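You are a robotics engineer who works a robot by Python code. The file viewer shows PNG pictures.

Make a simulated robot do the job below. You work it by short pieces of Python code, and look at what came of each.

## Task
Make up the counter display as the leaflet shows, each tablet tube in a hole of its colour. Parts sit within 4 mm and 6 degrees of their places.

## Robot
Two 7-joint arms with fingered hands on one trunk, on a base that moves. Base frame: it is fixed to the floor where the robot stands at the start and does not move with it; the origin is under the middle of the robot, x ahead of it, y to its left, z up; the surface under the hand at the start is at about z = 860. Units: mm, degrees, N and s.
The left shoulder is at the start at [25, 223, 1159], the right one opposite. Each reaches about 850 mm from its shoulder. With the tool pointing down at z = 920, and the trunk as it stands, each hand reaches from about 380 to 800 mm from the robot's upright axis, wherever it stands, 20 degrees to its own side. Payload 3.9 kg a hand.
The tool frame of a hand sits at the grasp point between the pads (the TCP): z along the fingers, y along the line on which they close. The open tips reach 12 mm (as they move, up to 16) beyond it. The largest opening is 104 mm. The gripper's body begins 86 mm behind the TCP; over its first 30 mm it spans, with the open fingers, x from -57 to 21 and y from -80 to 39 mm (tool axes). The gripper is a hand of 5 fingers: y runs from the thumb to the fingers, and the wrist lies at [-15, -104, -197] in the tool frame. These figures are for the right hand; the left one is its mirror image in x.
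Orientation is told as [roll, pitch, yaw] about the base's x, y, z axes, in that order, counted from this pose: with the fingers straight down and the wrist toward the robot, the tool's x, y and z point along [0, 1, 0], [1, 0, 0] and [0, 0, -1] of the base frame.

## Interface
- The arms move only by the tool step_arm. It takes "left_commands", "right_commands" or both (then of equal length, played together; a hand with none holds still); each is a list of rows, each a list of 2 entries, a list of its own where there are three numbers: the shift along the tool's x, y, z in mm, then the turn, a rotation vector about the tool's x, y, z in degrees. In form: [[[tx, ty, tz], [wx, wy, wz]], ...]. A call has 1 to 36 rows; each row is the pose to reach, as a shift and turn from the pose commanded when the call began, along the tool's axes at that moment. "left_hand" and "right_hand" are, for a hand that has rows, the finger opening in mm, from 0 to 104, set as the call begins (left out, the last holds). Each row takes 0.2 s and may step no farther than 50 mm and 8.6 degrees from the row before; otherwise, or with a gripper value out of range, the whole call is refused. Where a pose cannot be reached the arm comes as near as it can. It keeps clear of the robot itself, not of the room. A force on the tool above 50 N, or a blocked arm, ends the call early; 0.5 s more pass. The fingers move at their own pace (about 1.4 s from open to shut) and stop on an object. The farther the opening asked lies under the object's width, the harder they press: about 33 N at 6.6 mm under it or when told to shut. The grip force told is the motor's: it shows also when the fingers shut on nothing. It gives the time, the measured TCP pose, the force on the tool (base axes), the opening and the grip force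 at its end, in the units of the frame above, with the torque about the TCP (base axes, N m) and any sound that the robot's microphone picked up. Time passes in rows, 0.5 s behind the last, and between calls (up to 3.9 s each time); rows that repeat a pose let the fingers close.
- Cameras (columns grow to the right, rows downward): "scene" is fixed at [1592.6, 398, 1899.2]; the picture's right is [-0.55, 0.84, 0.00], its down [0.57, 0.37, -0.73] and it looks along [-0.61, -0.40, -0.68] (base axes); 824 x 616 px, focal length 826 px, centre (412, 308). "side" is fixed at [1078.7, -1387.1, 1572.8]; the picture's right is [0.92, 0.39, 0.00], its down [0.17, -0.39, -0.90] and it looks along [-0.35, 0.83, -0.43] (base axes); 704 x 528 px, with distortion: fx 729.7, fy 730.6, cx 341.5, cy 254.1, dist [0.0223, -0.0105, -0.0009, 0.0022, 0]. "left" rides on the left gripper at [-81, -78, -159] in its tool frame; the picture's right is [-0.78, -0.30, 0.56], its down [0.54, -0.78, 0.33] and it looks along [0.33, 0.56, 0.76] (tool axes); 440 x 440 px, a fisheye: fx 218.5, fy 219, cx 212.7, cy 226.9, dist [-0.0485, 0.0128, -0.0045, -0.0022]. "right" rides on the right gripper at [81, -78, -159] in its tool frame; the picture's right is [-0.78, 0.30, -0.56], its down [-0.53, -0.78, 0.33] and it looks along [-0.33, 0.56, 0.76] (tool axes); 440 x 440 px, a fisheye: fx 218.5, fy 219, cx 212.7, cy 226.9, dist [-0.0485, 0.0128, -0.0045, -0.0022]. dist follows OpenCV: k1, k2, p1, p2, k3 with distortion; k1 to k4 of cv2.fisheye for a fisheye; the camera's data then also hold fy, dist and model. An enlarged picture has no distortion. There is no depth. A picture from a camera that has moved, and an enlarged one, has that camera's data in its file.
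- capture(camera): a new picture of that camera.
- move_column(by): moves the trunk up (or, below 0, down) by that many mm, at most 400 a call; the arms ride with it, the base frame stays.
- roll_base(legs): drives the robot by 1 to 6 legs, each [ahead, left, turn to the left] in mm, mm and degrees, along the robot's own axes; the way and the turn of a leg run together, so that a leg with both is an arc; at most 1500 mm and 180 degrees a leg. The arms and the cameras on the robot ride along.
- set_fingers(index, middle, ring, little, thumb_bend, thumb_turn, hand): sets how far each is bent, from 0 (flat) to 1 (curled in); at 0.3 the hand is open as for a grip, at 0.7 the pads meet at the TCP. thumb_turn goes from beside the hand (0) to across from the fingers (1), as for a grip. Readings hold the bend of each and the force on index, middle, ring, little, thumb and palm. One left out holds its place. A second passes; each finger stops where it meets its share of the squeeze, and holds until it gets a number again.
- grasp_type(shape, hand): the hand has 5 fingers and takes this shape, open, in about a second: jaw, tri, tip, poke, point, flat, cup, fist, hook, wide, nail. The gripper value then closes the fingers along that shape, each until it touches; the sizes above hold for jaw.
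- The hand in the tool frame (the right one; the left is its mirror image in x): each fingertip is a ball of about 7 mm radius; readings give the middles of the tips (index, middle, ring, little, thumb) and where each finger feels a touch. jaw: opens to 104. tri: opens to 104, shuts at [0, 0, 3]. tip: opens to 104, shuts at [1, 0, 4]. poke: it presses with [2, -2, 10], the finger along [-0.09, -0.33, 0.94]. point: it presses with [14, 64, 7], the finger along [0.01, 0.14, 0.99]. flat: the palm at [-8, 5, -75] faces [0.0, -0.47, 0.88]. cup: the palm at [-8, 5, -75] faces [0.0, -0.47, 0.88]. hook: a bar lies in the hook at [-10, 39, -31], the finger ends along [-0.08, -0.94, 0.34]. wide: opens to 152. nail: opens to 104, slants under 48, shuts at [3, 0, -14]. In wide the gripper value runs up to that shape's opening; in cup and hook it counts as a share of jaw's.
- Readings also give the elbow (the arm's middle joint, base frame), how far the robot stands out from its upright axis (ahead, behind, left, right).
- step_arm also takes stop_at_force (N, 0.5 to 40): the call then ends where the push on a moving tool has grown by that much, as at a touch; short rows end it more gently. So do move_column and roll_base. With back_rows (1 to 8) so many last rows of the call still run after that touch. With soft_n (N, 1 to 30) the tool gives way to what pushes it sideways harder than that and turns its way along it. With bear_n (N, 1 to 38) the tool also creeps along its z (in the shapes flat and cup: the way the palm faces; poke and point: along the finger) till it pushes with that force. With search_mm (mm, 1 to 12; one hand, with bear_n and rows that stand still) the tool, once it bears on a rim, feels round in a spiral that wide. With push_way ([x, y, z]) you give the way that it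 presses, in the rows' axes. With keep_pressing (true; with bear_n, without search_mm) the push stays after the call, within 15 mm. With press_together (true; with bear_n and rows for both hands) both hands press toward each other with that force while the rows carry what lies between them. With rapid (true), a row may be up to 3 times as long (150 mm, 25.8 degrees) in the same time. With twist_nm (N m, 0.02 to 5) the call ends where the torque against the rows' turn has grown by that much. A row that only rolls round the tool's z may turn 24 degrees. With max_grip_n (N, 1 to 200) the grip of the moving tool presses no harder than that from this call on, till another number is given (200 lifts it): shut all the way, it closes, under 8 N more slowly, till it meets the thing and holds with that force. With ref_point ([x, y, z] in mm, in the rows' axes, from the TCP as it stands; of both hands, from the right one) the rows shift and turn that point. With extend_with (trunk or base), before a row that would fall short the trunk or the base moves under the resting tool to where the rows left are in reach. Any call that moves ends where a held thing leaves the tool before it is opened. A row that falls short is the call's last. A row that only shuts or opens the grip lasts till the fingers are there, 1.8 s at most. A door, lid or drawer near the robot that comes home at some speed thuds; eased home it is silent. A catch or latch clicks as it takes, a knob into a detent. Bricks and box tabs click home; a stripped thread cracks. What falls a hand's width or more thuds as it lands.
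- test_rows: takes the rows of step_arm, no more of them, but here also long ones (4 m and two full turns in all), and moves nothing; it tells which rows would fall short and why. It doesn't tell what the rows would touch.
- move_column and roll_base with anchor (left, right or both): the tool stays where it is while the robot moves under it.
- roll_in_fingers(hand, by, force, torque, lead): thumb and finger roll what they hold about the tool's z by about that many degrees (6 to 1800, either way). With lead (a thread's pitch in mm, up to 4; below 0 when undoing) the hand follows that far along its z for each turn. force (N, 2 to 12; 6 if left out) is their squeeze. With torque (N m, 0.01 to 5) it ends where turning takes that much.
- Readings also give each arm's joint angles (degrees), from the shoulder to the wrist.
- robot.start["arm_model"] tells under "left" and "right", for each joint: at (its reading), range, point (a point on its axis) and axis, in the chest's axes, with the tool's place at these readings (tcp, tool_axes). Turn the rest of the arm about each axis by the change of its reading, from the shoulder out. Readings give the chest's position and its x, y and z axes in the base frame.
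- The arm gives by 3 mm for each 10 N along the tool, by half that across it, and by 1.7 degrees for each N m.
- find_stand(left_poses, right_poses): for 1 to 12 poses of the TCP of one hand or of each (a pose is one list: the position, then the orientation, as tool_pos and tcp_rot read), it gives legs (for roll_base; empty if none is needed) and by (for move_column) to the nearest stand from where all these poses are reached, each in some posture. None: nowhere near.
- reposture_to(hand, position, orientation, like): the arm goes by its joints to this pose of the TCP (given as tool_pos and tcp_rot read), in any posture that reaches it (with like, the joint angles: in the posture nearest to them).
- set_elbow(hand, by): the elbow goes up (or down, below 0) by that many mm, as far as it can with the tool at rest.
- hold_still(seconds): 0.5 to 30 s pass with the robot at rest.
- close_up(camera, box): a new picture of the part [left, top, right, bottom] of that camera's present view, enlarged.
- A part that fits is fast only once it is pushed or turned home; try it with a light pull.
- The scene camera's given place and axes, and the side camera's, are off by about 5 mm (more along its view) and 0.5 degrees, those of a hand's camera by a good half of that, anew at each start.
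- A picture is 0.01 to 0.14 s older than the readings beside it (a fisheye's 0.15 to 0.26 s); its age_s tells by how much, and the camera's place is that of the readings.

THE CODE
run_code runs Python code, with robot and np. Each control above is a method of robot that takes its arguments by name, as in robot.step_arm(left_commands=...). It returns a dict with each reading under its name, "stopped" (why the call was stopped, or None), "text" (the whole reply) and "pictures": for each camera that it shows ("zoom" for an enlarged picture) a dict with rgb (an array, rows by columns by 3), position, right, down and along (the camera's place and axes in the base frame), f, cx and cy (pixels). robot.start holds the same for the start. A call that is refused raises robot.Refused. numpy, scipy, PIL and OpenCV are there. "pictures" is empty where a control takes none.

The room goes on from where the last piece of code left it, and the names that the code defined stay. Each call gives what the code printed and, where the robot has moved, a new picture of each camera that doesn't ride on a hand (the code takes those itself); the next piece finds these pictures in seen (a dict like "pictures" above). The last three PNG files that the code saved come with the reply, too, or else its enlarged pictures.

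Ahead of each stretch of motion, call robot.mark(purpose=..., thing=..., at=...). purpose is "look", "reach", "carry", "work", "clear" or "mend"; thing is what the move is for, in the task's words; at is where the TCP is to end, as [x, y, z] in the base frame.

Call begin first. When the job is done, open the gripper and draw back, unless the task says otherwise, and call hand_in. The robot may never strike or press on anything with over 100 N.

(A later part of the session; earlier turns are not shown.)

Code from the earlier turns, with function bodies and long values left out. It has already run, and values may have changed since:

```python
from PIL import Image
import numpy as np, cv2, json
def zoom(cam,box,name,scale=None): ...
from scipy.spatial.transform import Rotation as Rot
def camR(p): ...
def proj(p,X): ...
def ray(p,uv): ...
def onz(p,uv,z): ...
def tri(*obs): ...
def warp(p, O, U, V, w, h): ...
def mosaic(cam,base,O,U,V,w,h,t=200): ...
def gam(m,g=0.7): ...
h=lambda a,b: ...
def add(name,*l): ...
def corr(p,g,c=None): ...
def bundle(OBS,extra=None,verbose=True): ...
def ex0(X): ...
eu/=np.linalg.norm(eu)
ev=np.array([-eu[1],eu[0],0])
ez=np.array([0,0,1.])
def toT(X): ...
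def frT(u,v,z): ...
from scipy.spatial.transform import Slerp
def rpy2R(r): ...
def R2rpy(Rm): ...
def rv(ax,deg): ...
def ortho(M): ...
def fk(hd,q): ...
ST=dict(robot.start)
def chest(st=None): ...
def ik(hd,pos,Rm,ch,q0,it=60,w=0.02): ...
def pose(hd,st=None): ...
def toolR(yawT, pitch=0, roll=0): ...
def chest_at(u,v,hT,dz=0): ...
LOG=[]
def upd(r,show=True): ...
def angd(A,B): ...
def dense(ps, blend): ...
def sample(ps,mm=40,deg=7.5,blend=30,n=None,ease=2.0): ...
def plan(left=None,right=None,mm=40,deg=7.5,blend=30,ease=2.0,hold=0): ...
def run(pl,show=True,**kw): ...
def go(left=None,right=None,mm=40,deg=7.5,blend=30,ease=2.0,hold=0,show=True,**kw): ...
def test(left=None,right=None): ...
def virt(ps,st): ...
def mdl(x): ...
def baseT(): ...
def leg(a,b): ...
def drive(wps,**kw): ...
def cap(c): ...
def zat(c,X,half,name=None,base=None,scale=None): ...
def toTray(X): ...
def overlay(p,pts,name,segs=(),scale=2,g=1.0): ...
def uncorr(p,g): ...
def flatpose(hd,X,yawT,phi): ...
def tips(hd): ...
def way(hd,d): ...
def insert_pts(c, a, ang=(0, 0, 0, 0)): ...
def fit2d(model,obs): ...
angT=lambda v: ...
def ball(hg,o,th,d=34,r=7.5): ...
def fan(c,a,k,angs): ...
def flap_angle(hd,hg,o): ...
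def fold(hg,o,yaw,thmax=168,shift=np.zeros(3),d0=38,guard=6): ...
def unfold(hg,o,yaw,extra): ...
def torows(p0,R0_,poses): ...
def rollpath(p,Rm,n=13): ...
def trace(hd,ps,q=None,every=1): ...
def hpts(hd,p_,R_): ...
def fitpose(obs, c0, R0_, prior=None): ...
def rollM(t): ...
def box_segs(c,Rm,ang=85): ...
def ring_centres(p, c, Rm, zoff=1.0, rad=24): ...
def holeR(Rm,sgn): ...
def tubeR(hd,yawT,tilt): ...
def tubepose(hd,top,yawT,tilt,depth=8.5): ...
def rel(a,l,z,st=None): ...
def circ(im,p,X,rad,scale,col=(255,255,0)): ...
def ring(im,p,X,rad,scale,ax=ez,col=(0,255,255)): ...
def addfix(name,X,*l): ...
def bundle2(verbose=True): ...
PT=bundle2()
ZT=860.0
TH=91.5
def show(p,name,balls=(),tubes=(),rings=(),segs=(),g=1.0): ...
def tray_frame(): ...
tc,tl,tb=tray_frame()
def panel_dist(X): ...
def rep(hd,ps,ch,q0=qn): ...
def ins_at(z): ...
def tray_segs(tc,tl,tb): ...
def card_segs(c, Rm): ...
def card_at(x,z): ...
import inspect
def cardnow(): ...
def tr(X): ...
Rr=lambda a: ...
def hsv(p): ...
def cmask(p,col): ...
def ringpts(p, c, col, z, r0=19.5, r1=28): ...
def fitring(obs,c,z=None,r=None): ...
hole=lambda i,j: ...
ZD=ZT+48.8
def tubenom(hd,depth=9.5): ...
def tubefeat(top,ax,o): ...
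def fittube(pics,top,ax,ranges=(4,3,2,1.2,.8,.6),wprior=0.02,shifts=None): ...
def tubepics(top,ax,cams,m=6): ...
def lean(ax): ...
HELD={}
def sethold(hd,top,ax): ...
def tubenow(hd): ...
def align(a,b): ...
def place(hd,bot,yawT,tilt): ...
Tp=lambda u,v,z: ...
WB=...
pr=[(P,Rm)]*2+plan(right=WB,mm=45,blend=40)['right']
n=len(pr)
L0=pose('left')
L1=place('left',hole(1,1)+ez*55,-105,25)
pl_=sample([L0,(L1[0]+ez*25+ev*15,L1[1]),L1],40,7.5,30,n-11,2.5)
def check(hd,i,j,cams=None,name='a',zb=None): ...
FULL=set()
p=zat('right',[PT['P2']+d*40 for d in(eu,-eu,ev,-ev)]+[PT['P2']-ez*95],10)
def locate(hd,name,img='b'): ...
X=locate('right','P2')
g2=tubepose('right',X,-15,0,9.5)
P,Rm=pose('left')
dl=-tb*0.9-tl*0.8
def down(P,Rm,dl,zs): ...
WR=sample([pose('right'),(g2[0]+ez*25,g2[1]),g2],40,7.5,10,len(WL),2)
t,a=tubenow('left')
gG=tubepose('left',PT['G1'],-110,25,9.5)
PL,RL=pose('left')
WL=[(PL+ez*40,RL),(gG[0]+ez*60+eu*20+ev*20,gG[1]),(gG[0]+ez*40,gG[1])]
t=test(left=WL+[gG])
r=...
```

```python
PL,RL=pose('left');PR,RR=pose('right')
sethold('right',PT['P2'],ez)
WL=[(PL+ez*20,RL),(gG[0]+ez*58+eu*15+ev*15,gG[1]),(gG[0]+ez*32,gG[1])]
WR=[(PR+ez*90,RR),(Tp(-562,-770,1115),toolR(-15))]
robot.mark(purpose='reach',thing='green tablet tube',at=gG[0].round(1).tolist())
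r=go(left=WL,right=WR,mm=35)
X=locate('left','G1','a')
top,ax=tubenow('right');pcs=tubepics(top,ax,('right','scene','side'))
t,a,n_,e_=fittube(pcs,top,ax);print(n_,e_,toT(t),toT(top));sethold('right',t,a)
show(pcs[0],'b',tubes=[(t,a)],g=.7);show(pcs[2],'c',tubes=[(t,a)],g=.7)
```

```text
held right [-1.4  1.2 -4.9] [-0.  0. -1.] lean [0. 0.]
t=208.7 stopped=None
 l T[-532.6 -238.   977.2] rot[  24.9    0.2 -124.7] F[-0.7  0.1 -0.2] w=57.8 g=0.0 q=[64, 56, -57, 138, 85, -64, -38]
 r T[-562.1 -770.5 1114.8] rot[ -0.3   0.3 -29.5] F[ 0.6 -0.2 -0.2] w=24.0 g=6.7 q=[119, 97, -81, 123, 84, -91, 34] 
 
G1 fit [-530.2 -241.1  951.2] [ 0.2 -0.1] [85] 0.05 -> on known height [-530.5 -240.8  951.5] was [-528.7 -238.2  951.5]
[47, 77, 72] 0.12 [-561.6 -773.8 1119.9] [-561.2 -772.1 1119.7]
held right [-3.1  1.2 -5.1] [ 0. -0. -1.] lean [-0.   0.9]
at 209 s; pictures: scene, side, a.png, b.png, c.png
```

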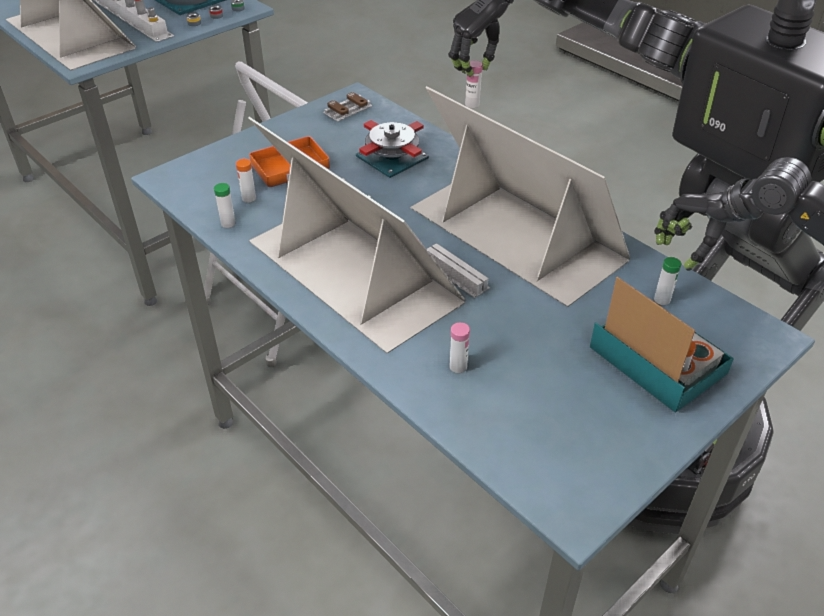

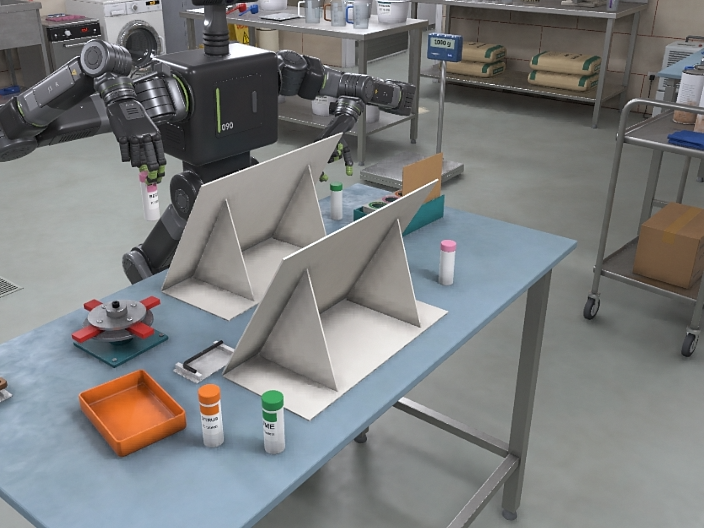

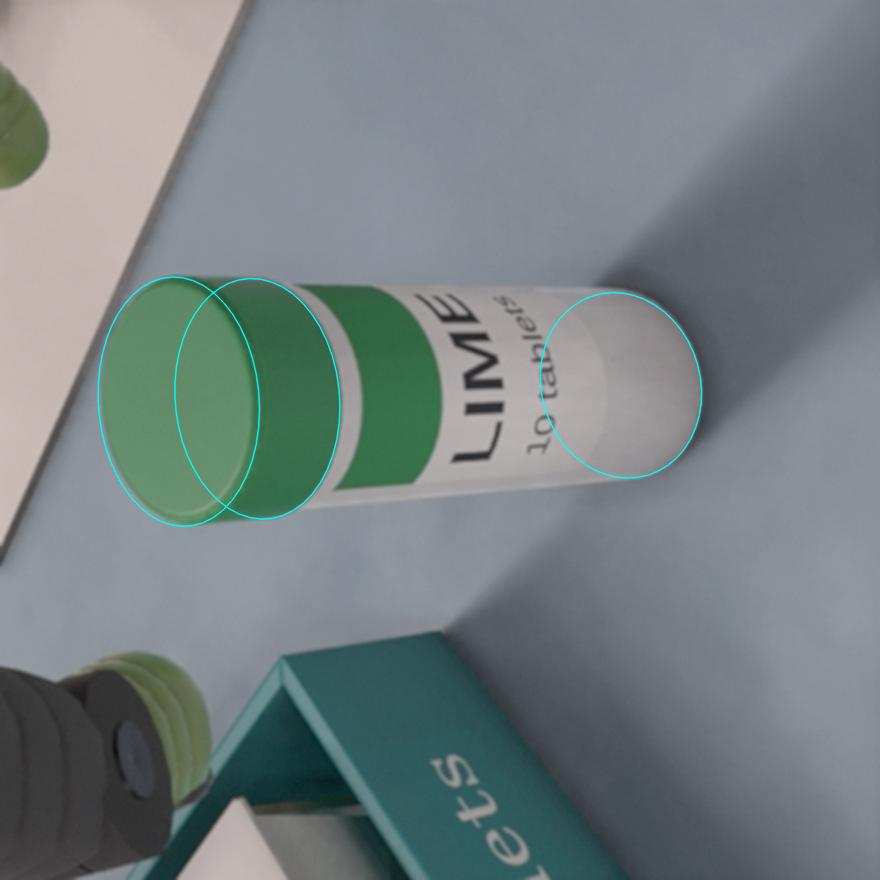

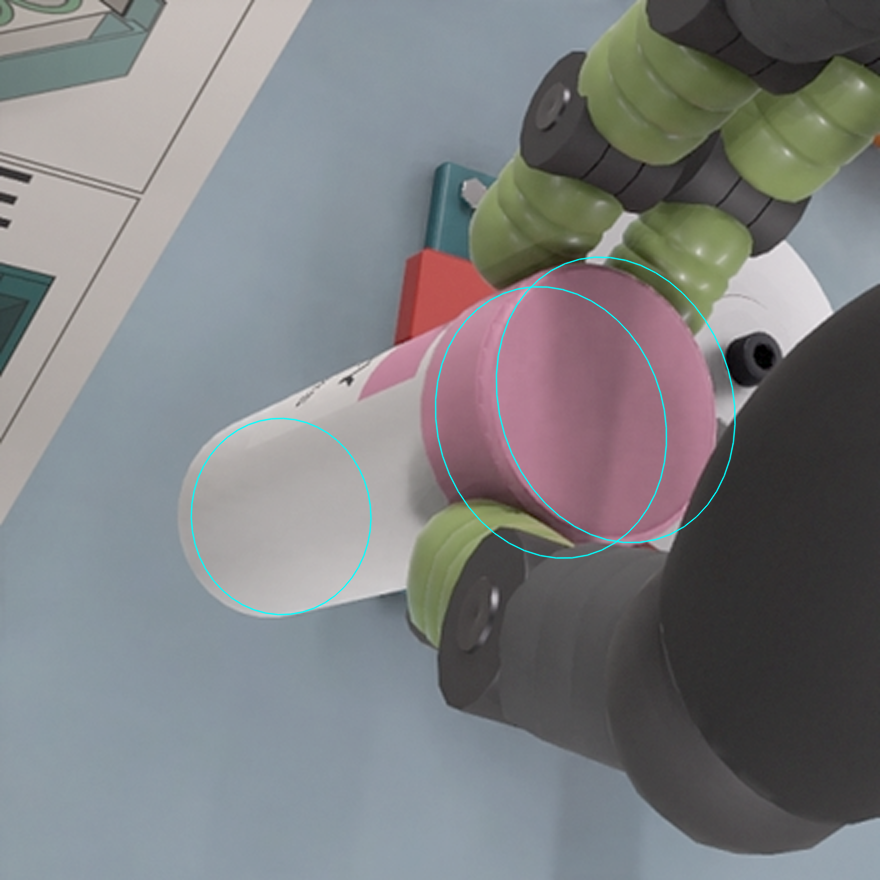

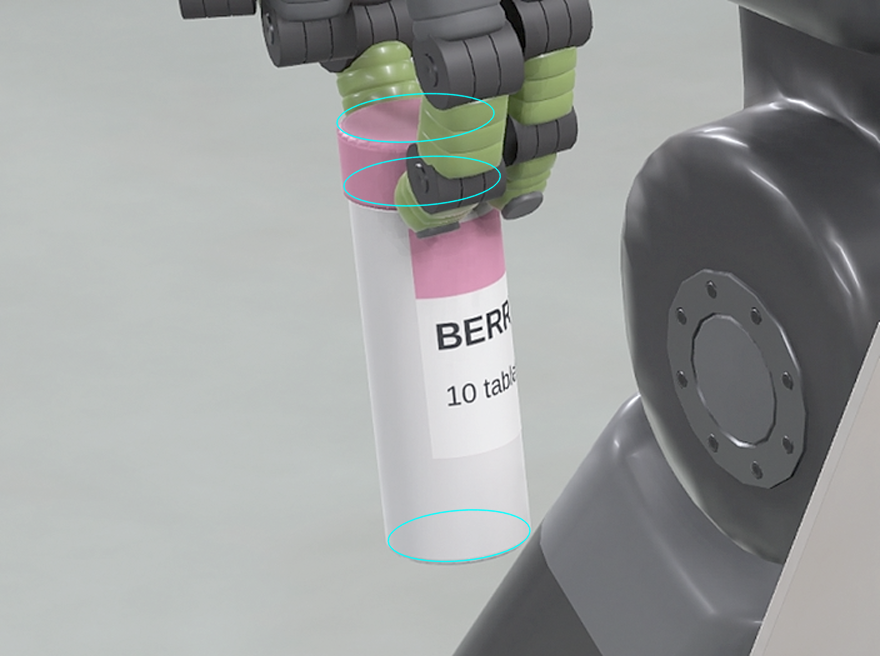

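```python
top,ax=tubenow('right');t,a,n_,e_=fittube(pcs[:1],top,ax);sethold('right',t,a)
Xg=(X*0.6+PT['G1']*0.4);gG=tubepose('left',Xg,-110,25,9.5)
def grab(hd,g,top):
    P,Rm=pose(hd)
    r=run({hd:sample([(P,Rm),(g[0]+(P-g[0])@ez*ez*0.5,g[1]),g],14,7.5,10,None,2)},show=False,stop_at_force=None) if False else go(**{hd:[g]},mm=14,show=False)
    if r['stopped']: return r
    print('at',toT(pose(hd)[0]),'want',toT(g[0]))
    P,Rm=pose(hd);gg=(P+(g[0]-P)*0.6,g[1])
    r=run({hd:[gg]*7},**{hd+'_hand':10},max_grip_n=7)
    print(ST[hd+'_finger forces'],ST[hd+'_fingertips']);sethold(hd,top,ez);return r
robot.mark(purpose='reach',thing='green tablet tube',at=gG[0].round(1).tolist())
r=grab('left',gG,X)
if 22<ST['left_width']<28:
    P,Rm=pose('left');L1=place('left',hole(-1,1)+ez*55,-108,25)
    W=[(P+ez*72,Rm),(L1[0]+ez*22-tb*10,L1[1]),L1]
    if 'every row is in reach' in test(left=W):
        robot.mark(purpose='carry',thing='green tablet tube',at=L1[0].round(1).tolist())
        r=go(left=W,mm=30,blend=18,ease=2.5)
        CK=check('left',-1,1)
```

```text
held right [-2.6  1.1 -3.1] [ 0. -0. -1.] lean [0.1 0.4]
at [-532.  -239.7  944.6] want [-531.2 -239.2  945.2]
t=211.5 stopped=None
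 l T[-531.8 -239.6  944.9] rot[  25.2   -0.5 -124.3] F[-0.2 -1.5  0.2] w=22.8 g=7.1 q=[59, 57, -59, 137, 80, -60, -40]
 r T[-562.1 -770.7 1114.5] rot[ -0.3   0.4 -29.5] F[-0.3 -0.5  0.1] w=24.0 g=7.0 q=[118, 97, -81, 122, 84, -91, 34] 
 
[3.6, 3.6, 0.1, 0.1, 6.8, 0.0] [[-8.1, 17.8, 4.3], [8.5, 15.4, 4.1], [24.7, -7.0, -62.1], [36.2, -8.3, -68.1], [0.5, -21.9, 2.7]]
held left [ 4.2  0.7 -5.3] [ 0.4  0.  -0.9] lean [0. 0.]
every row is in reach
left fingertips at the last pose, as now bent (base frame): [[537.0, 156.0, 993.0], [551.0, 150.0, 999.0], [552.0, 177.0, 1067.0], [559.0, 173.0, 1077.0], [564.0, 186.0, 997.0]]
t=214.0 stopped=None
 l T[-379.4 -205.4 1000.5] rot[  25.     0.  -123.1] F[ 0.   0.  -1.4] w=22.6 g=6.8 q=[69, 49, -54, 106, 97, -71, -62]
 r T[-561.5 -771.7 1114.9] rot[ -0.3   0.4 -29.5] F[-0.3 -0.8 -0.4] w=24.0 g=6.9 q=[118, 97, -81, 123, 84, -91, 34] 
 
  hole 0 1 72 [-1.  -1.1] 0.07
  hole 0 -1 72 [-0.7 -1.1] 0.07
  hole -1 1 50 [-0.7 -0.8] 0.21
  hole -1 -1 72 [-0.7 -0.7] 0.08
tube fit [80] 0.07 moved in hand [ 2.6  0.9 -2.1] lean [-1.3 -0.5] | bottom - hole (back,left,up) [4.7 3.1 4.7]
at 214 s; pictures: scene, side, a.png
```

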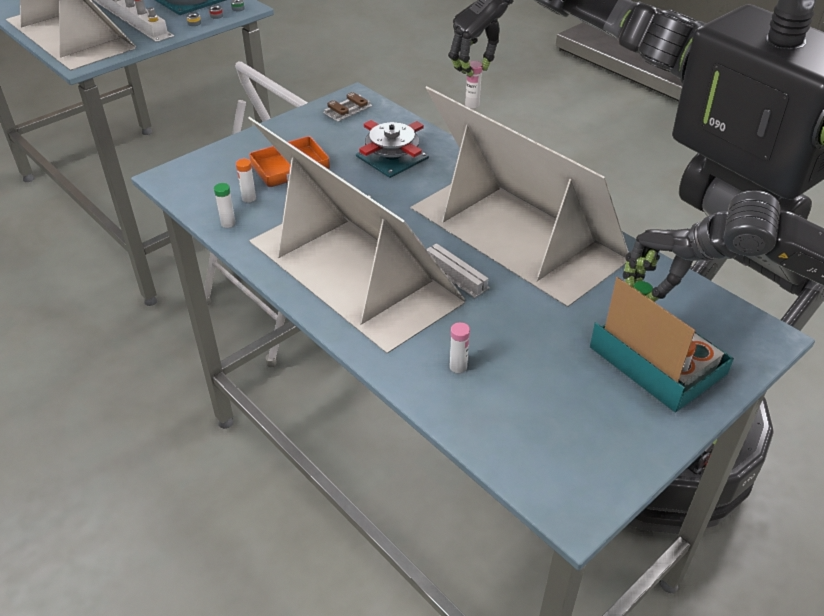

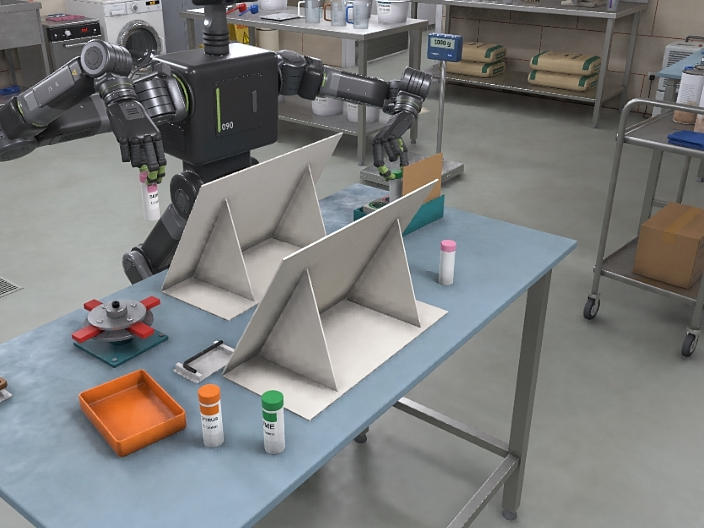

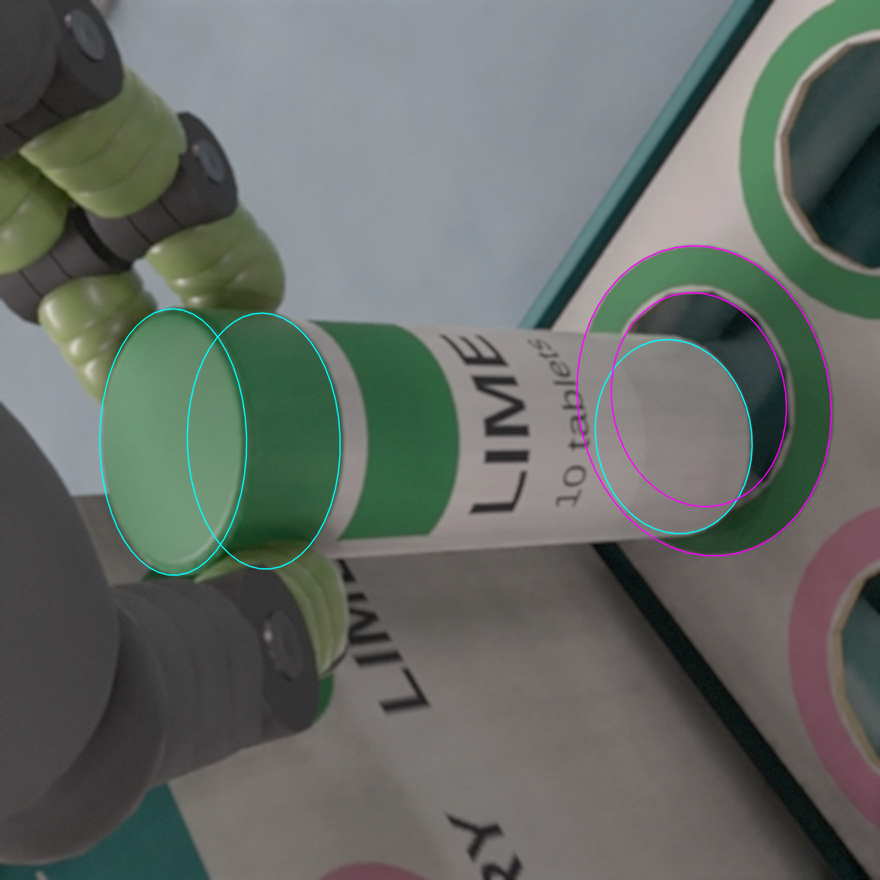

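```python
def centre(hd,CK,i,j,up=3.5,name='a'):
    t,a,Hc,err=CK;sethold(hd,t,a);P,Rm=pose(hd)
    Rn=align(a,ez)@Rm;Pn=Hc+ez*(up+TH)-Rn@HELD[hd][0]
    Rh=Slerp([0,1],Rot.from_matrix([Rm,Rn]))(0.7).as_matrix()
    r=run({hd:[(P+(Pn-P)*0.7,Rh),(Pn,Rn)]},show=False)
    return check(hd,i,j,name=name)
def lower(hd,CK,stop=0,other=None):
    t,a,Hc,err=CK;sethold(hd,t,a);P,Rm=pose(hd);dl=-(err-ez*err[2]);u=err[2];D=u+46.6-stop+(2.5 if stop==0 else 0)
    zs=[max(0,u-3),u-1,u+1.5,u+5]+list(np.arange(u+10,D-3.5,5))+[D-2,D]
    # follow the tube's own axis a little, so that it stays in the middle of the hole
    W=[(P+dl-ez*z-(a-ez*a[2])*max(0,z-u),Rm) for z in zs]
    r=run({hd:W},stop_at_force=2.5)
    t,a=tubenow(hd);print('rows',len(W),'bottom',tr(t-a*TH),'hole',tr(Hc));return r
CK=centre('left',CK,-1,1)
if np.hypot(*CK[3][:2])<1.8:
    r=lower('left',CK)
    show(zat('left',[hole(-1,1)+ez*z+d*35 for z in(40,100) for d in(eu,-eu,ev,-ev)],8),'b',g=.65)
```

```text
held left [ 3.5 -0.4 -3.3] [ 0.4  0.  -0.9] lean [-1.3 -0.5]
  hole 0 1 72 [-0.7 -0.5] 0.08
  hole 0 -1 72 [-0.5 -0.5] 0.06
  hole -1 1 52 [-0.5 -0.5] 0.18
  hole -1 -1 72 [-0.6 -0.3] 0.09
tube fit [80] 0.05 moved in hand [-1.3  1.1  0.8] lean [-0.2  0. ] | bottom - hole (back,left,up) [0.5 0.8 4. ]
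held left [ 2.4 -1.  -4.7] [ 0.4  0.  -0.9] lean [-0.2  0. ]
t=216.3 stopped=stopped in row 5 (left hand): the force on the tool changed by as much as was asked; the commanded pose now lies on the row's line, as far along as the tool got
 l T[-382.1 -209.1  994.4] rot[  24.    -0.9 -123. ] F[-0.5 -0.6  1.5] w=23.0 g=7.2 q=[68, 48, -54, 106, 97, -70, -62]
 r T[-561.5 -771.7 1114.9] rot[ -0.3   0.4 -29.5] F[-0.2 -0.5  0.1] w=24.0 g=7.2 q=[118, 97, -81, 123, 84, -91, 34] 
 
rows 14 bottom [ 17.5 -54.6  48.1] hole [ 18.6 -53.5  48.8]
at 216 s; pictures: scene, side, a.png, b.png
```

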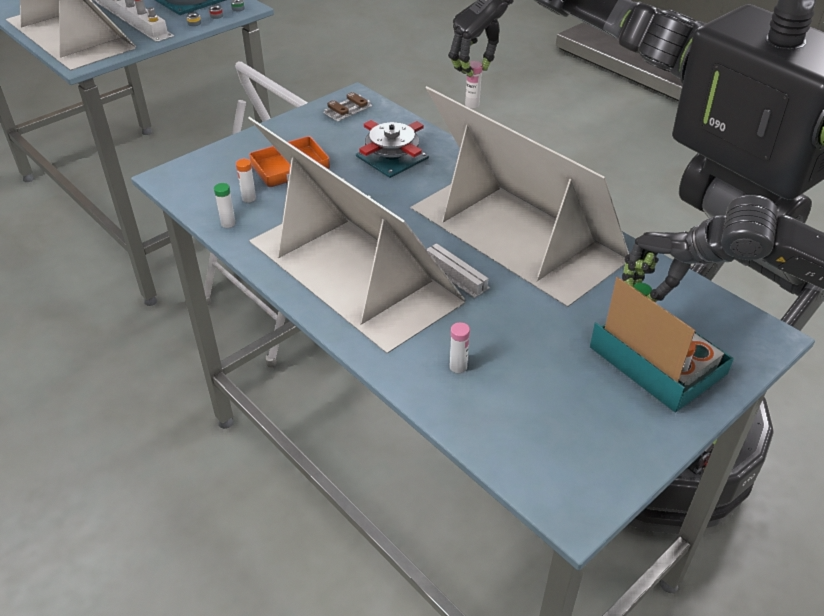

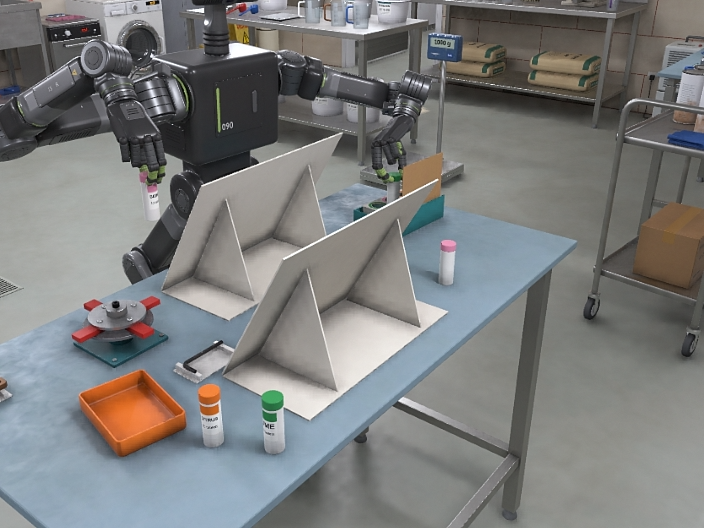

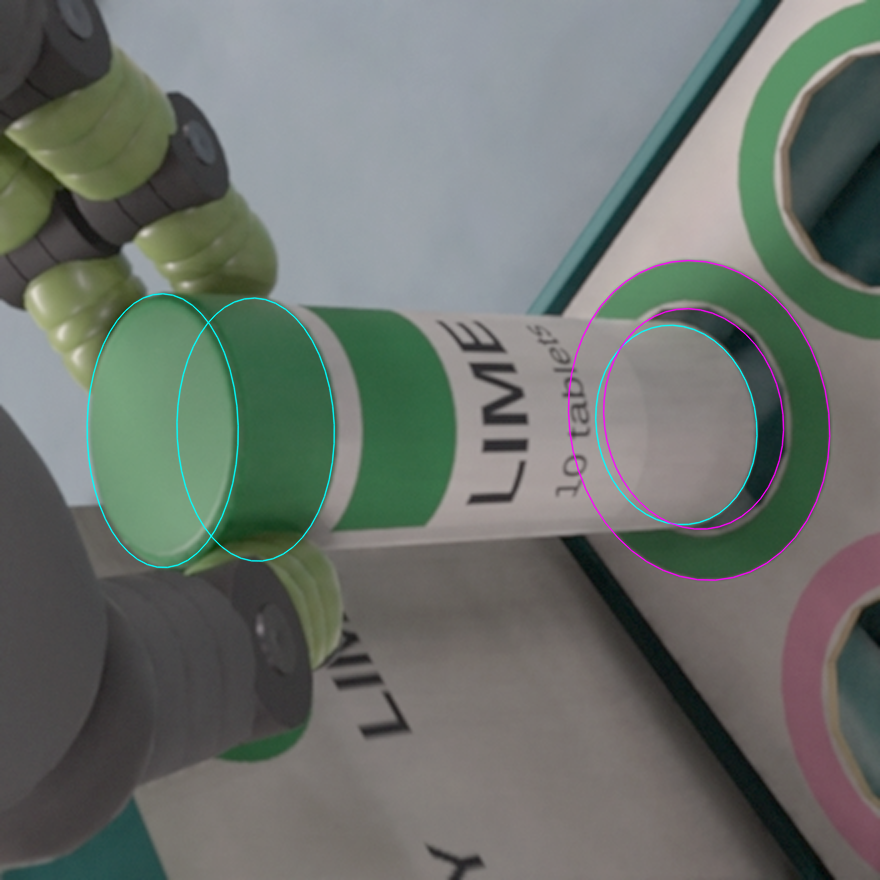

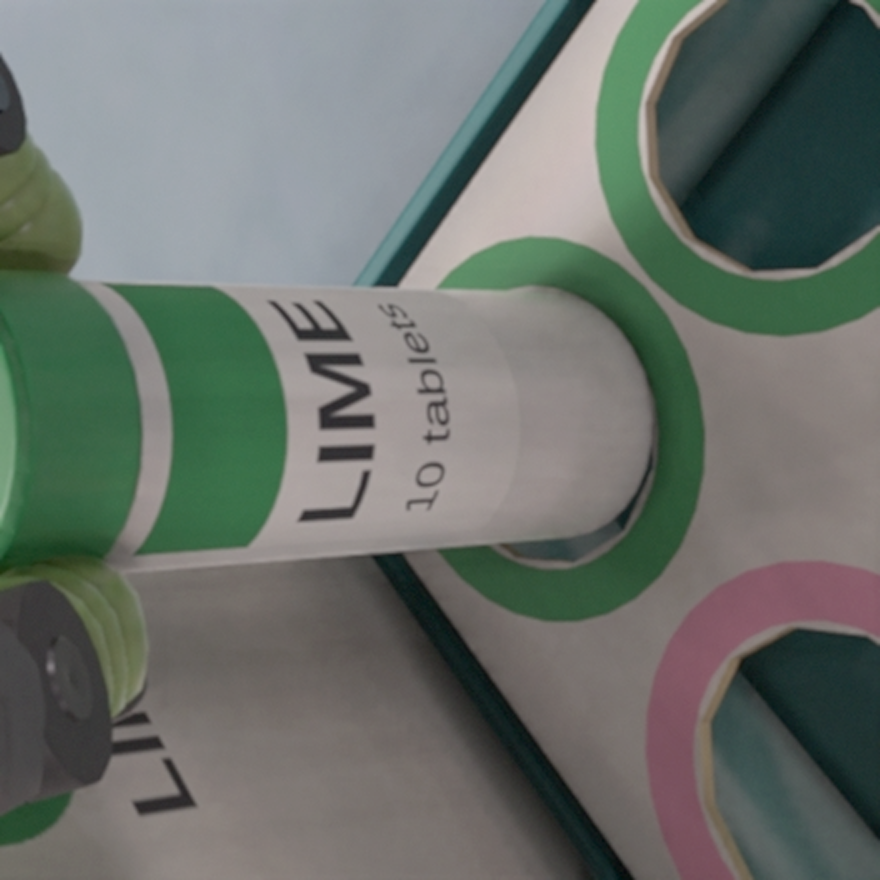

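```python
CK=check('left',-1,1)
t,a,Hc,err=CK;P,Rm=pose('left');dl=-(err-ez*err[2])
robot.mark(purpose='mend',thing='green tablet tube',at=(P+dl-ez*46).round(1).tolist())
r=run({'left':[(P+ez*2.2+dl*.4,Rm),(P+ez*2.5+dl*.9,Rm)]},show=False)
print('moved',np.round([(pose('left')[0]-P)@d for d in(tb,tl,ez)],1),'asked',np.round([dl@tb,dl@tl],1))
CK=check('left',-1,1,name='b')
```

```text
hole 0 1 72 [-0.1  0.4] 0.06
  hole 0 -1 72 [0.  0.5] 0.06
  hole -1 1 52 [0.  0.4] 0.17
  hole -1 -1 72 [0.  0.7] 0.08
tube fit [83] 0.09 moved in hand [-0.7  2.1 -0.4] lean [ 1.3 -0.2] | bottom - hole (back,left,up) [-2.3  0.2 -1.1]
moved [ 1.9  0.7 -0.1] asked [ 2.3 -0.2]
  hole 0 1 70 [ 3.1 -0.8] 0.09
  hole 0 -1 72 [ 2.8 -0.9] 0.09
  hole -1 1 44 [ 3.1 -1.2] 0.06
  hole -1 -1 67 [ 2.8 -1.3] 0.07
tube fit [73] 0.1 moved in hand [ 1.9 -1.5  1.4] lean [-1.2  2.2] | bottom - hole (back,left,up) [-0.9 -1.2  0.6]
at 217 s; pictures: scene, side, a.png, b.png
```

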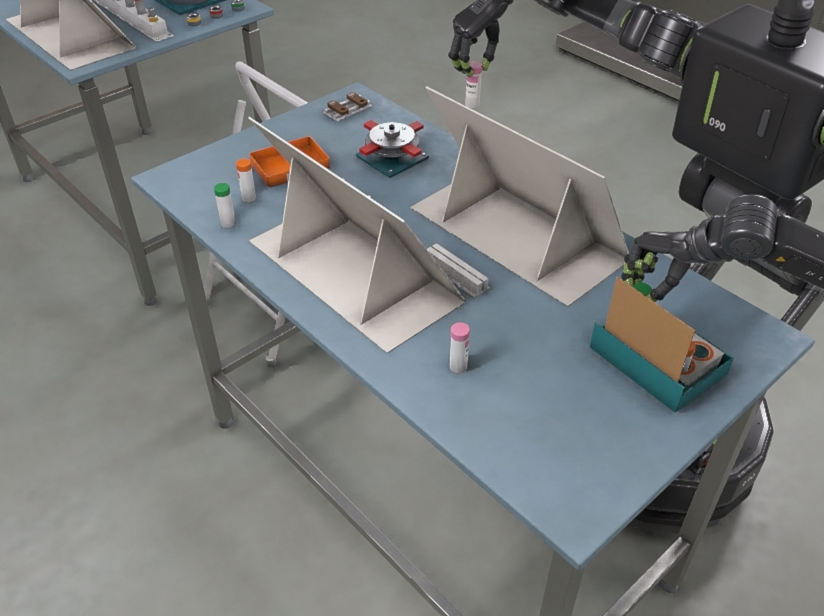

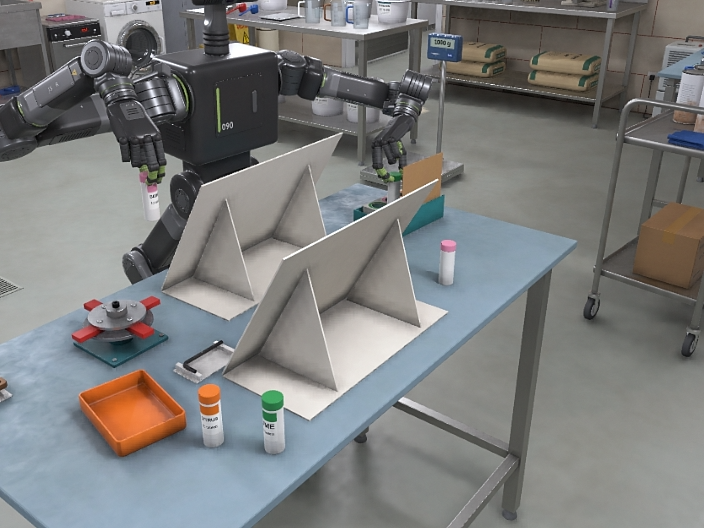

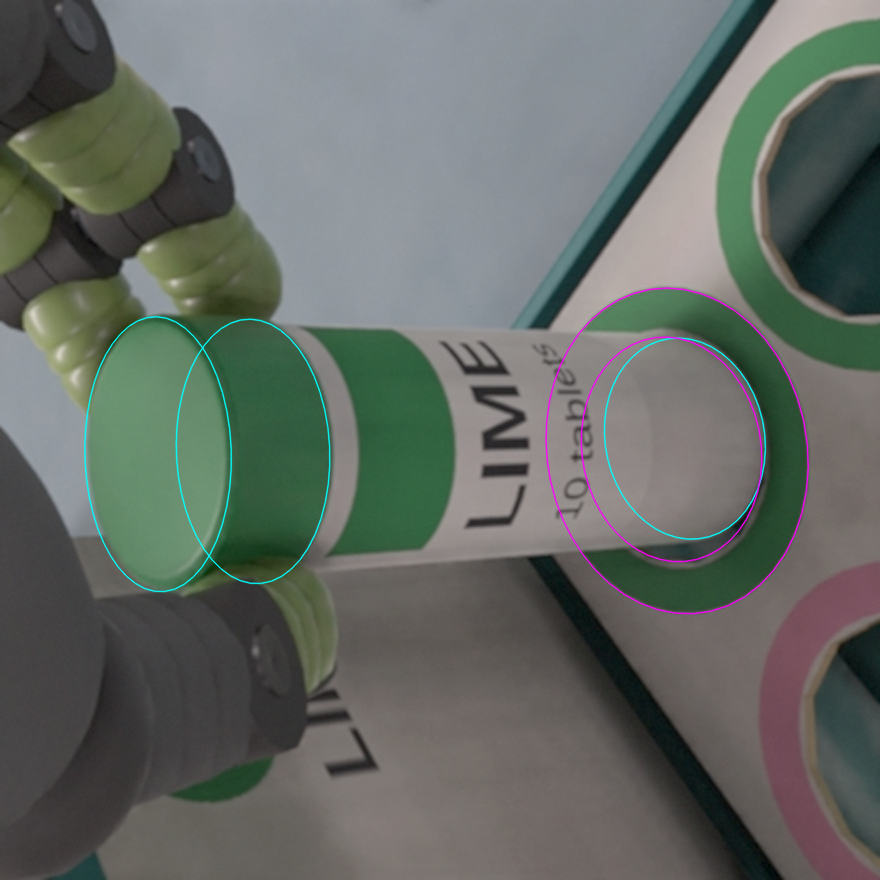

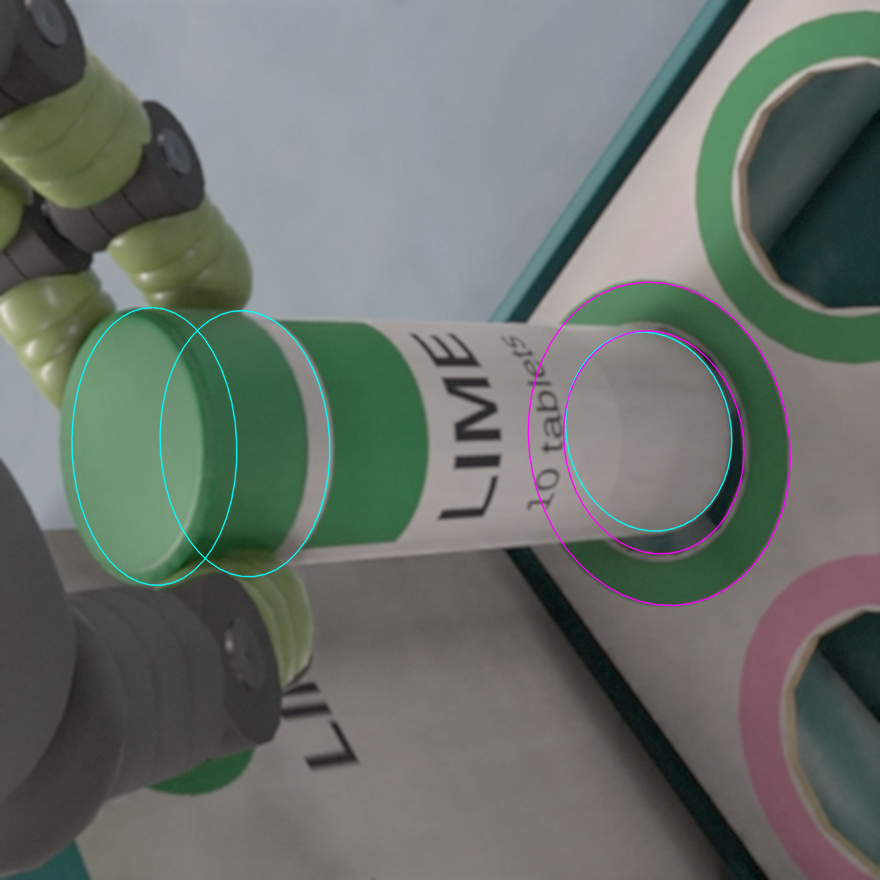

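```python
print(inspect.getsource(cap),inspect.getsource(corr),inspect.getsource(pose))
r=robot.capture(camera='left');print(r['text'][:700]);b=r['pictures']['left'];print({k:v for k,v in b.items() if k!='rgb'})
P,Rm=pose('left');print(Rm.T@(np.array(b['position'])-P))
print(LOG[-1][:400])
CK=check('left',-1,1,name='b')
```

```text
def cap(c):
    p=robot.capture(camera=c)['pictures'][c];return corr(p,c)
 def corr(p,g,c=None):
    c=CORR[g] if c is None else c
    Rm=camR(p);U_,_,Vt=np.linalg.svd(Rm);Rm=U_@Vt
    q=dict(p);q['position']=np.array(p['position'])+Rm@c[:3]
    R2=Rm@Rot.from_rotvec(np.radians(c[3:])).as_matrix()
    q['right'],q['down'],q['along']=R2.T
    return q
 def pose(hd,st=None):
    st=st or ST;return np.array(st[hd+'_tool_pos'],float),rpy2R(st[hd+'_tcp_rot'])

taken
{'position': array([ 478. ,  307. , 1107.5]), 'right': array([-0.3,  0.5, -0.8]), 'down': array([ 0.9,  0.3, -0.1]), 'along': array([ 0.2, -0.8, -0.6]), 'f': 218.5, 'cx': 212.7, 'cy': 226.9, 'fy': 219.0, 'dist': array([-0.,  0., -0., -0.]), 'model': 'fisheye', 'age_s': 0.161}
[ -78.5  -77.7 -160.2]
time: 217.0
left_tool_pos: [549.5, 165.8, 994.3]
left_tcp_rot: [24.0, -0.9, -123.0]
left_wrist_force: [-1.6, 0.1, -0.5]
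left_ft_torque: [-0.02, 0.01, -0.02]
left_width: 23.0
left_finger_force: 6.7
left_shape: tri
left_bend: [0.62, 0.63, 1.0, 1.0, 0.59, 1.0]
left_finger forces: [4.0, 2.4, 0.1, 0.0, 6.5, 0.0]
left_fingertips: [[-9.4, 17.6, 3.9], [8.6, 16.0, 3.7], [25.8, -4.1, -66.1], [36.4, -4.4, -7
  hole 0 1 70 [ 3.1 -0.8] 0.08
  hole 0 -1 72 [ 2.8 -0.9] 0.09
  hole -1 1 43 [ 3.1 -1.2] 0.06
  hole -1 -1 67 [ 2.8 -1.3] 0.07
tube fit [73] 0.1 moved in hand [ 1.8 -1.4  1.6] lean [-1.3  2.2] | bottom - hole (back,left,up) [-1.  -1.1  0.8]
at 217 s; pictures: b.png
```

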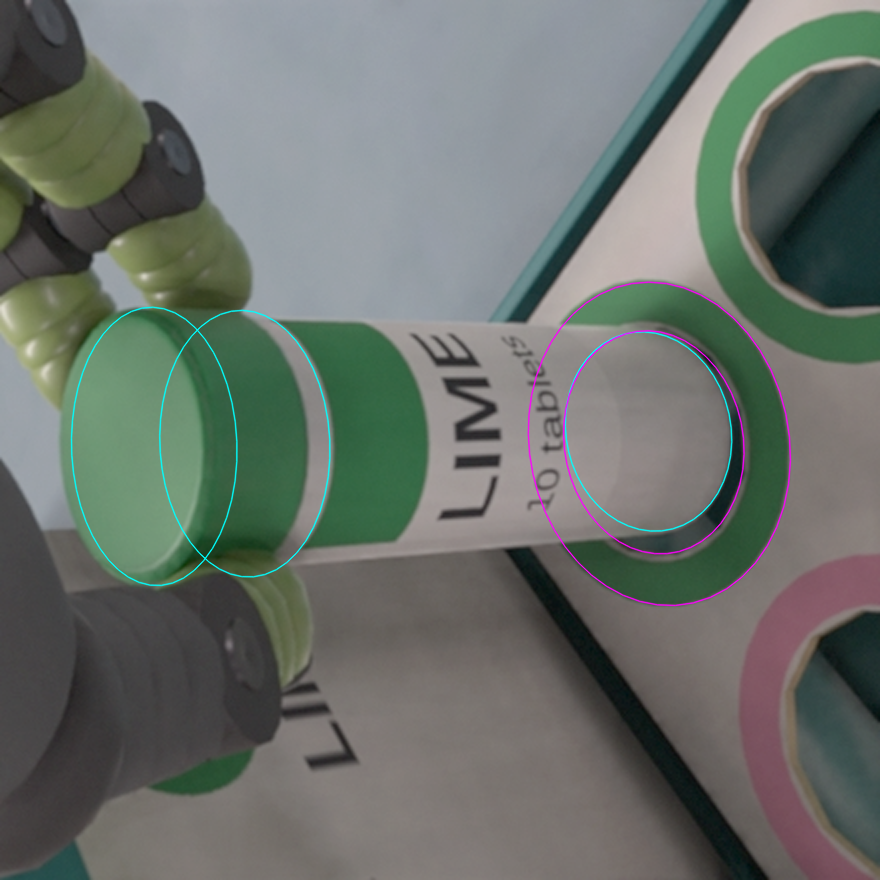

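```python
P,Rm=pose('left');dl=tb*0.5+tl*0.8
zs=[-0.3,1,3,6,10,15,20,25,30,35,40,44,47,49,51]
robot.mark(purpose='carry',thing='green tablet tube',at=(P+dl-ez*47).round(1).tolist())
r=run({'left':[(P+dl-ez*z,Rm) for z in zs]},stop_at_force=2.5)
t,a=tubenow('left');print('bottom',tr(t-a*TH))
show(zat('left',[hole(-1,1)+ez*z+d*35 for z in(40,100) for d in(eu,-eu,ev,-ev)],8),'b',g=.65)
```

```text
t=220.6 stopped=stopped in row 15 (left hand): the force on the tool changed by as much as was asked; the commanded pose now lies on the row's line, as far along as the tool got
 l T[-379.5 -207.4  948.3] rot[  24.    -0.9 -123. ] F[ 0.3 -0.3  2.3] w=24.9 g=7.2 q=[63, 48, -55, 105, 94, -66, -65]
 r T[-561.5 -771.7 1114.8] rot[ -0.3   0.4 -29.5] F[ 0.2  1.1 -0.3] w=24.1 g=6.9 q=[118, 97, -81, 123, 84, -91, 34] 
 
bottom [ 20.1 -52.8   2. ]
at 221 s; pictures: scene, side, b.png
```

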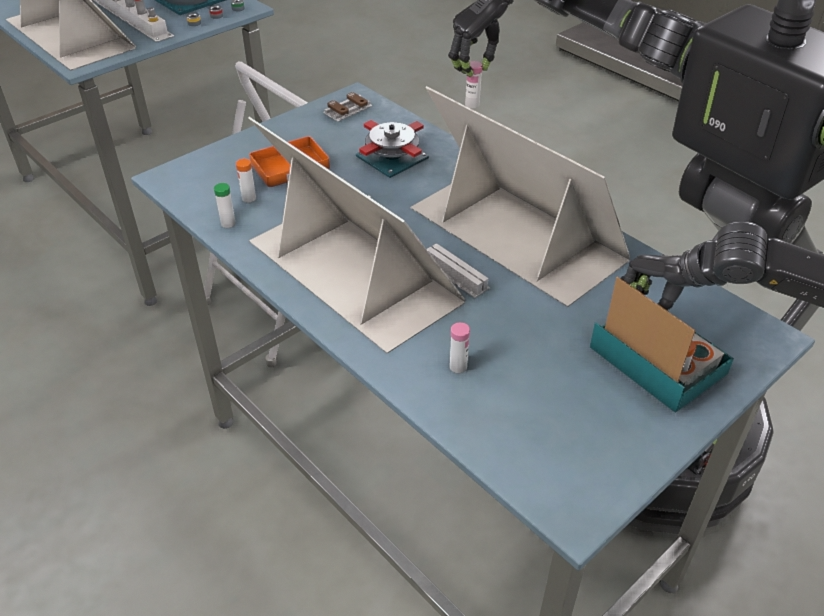

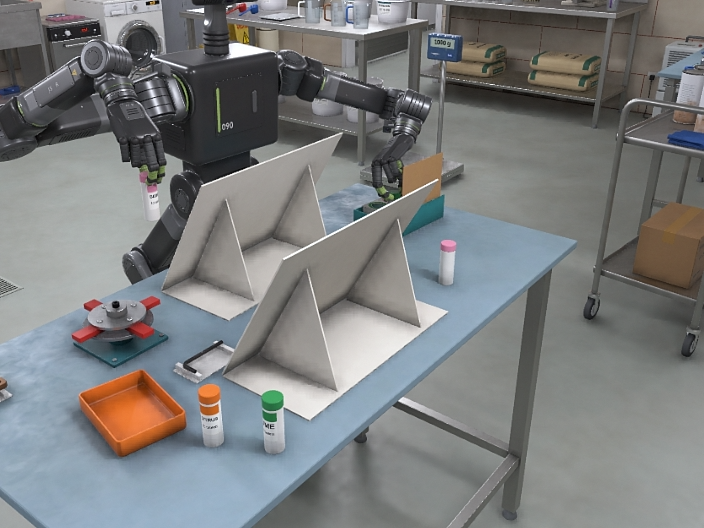

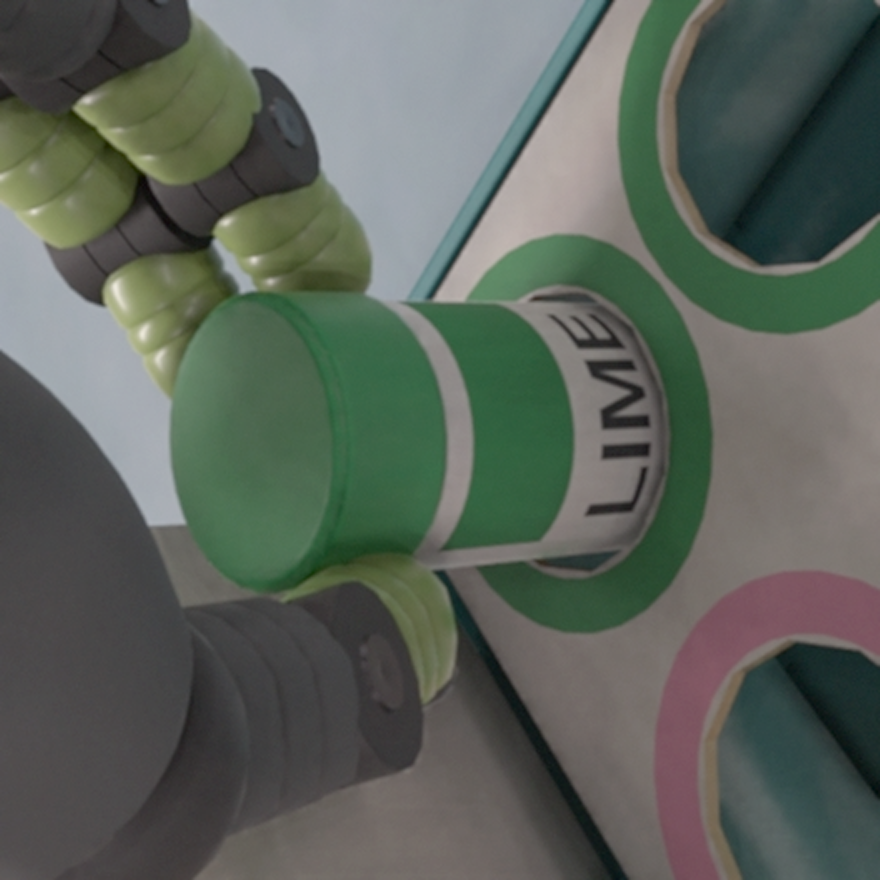

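```python
FULL.add((-1,1))
P,Rm=pose('right');box=[P+Rm@[x,y,z] for x in(-30,30) for y in(-60,60) for z in(-70,15)]
FP={c:zat(c,box,2) for c in('scene','side','right')}
for (c,p),n in zip(FP.items(),'abc'):
    sc=2 if p['rgb'].shape[1]<500 else 1
    Image.fromarray(cv2.resize(gam(p['rgb'],.6),None,fx=sc,fy=sc,interpolation=cv2.INTER_CUBIC)).save(n+'.png');print(c,sc,p['rgb'].shape)
print(ST['right_fingertips'])
```

```text
scene 1 (616, 824, 3)
side 1 (525, 704, 3)
right 2 (440, 440, 3)
[[9.1, 17.3, 4.4], [-9.0, 18.2, 3.9], [-24.9, -4.4, -64.4], [-36.8, -6.1, -69.9], [0.7, -21.2, 3.4]]
at 221 s; pictures: a.png, b.png, c.png
```

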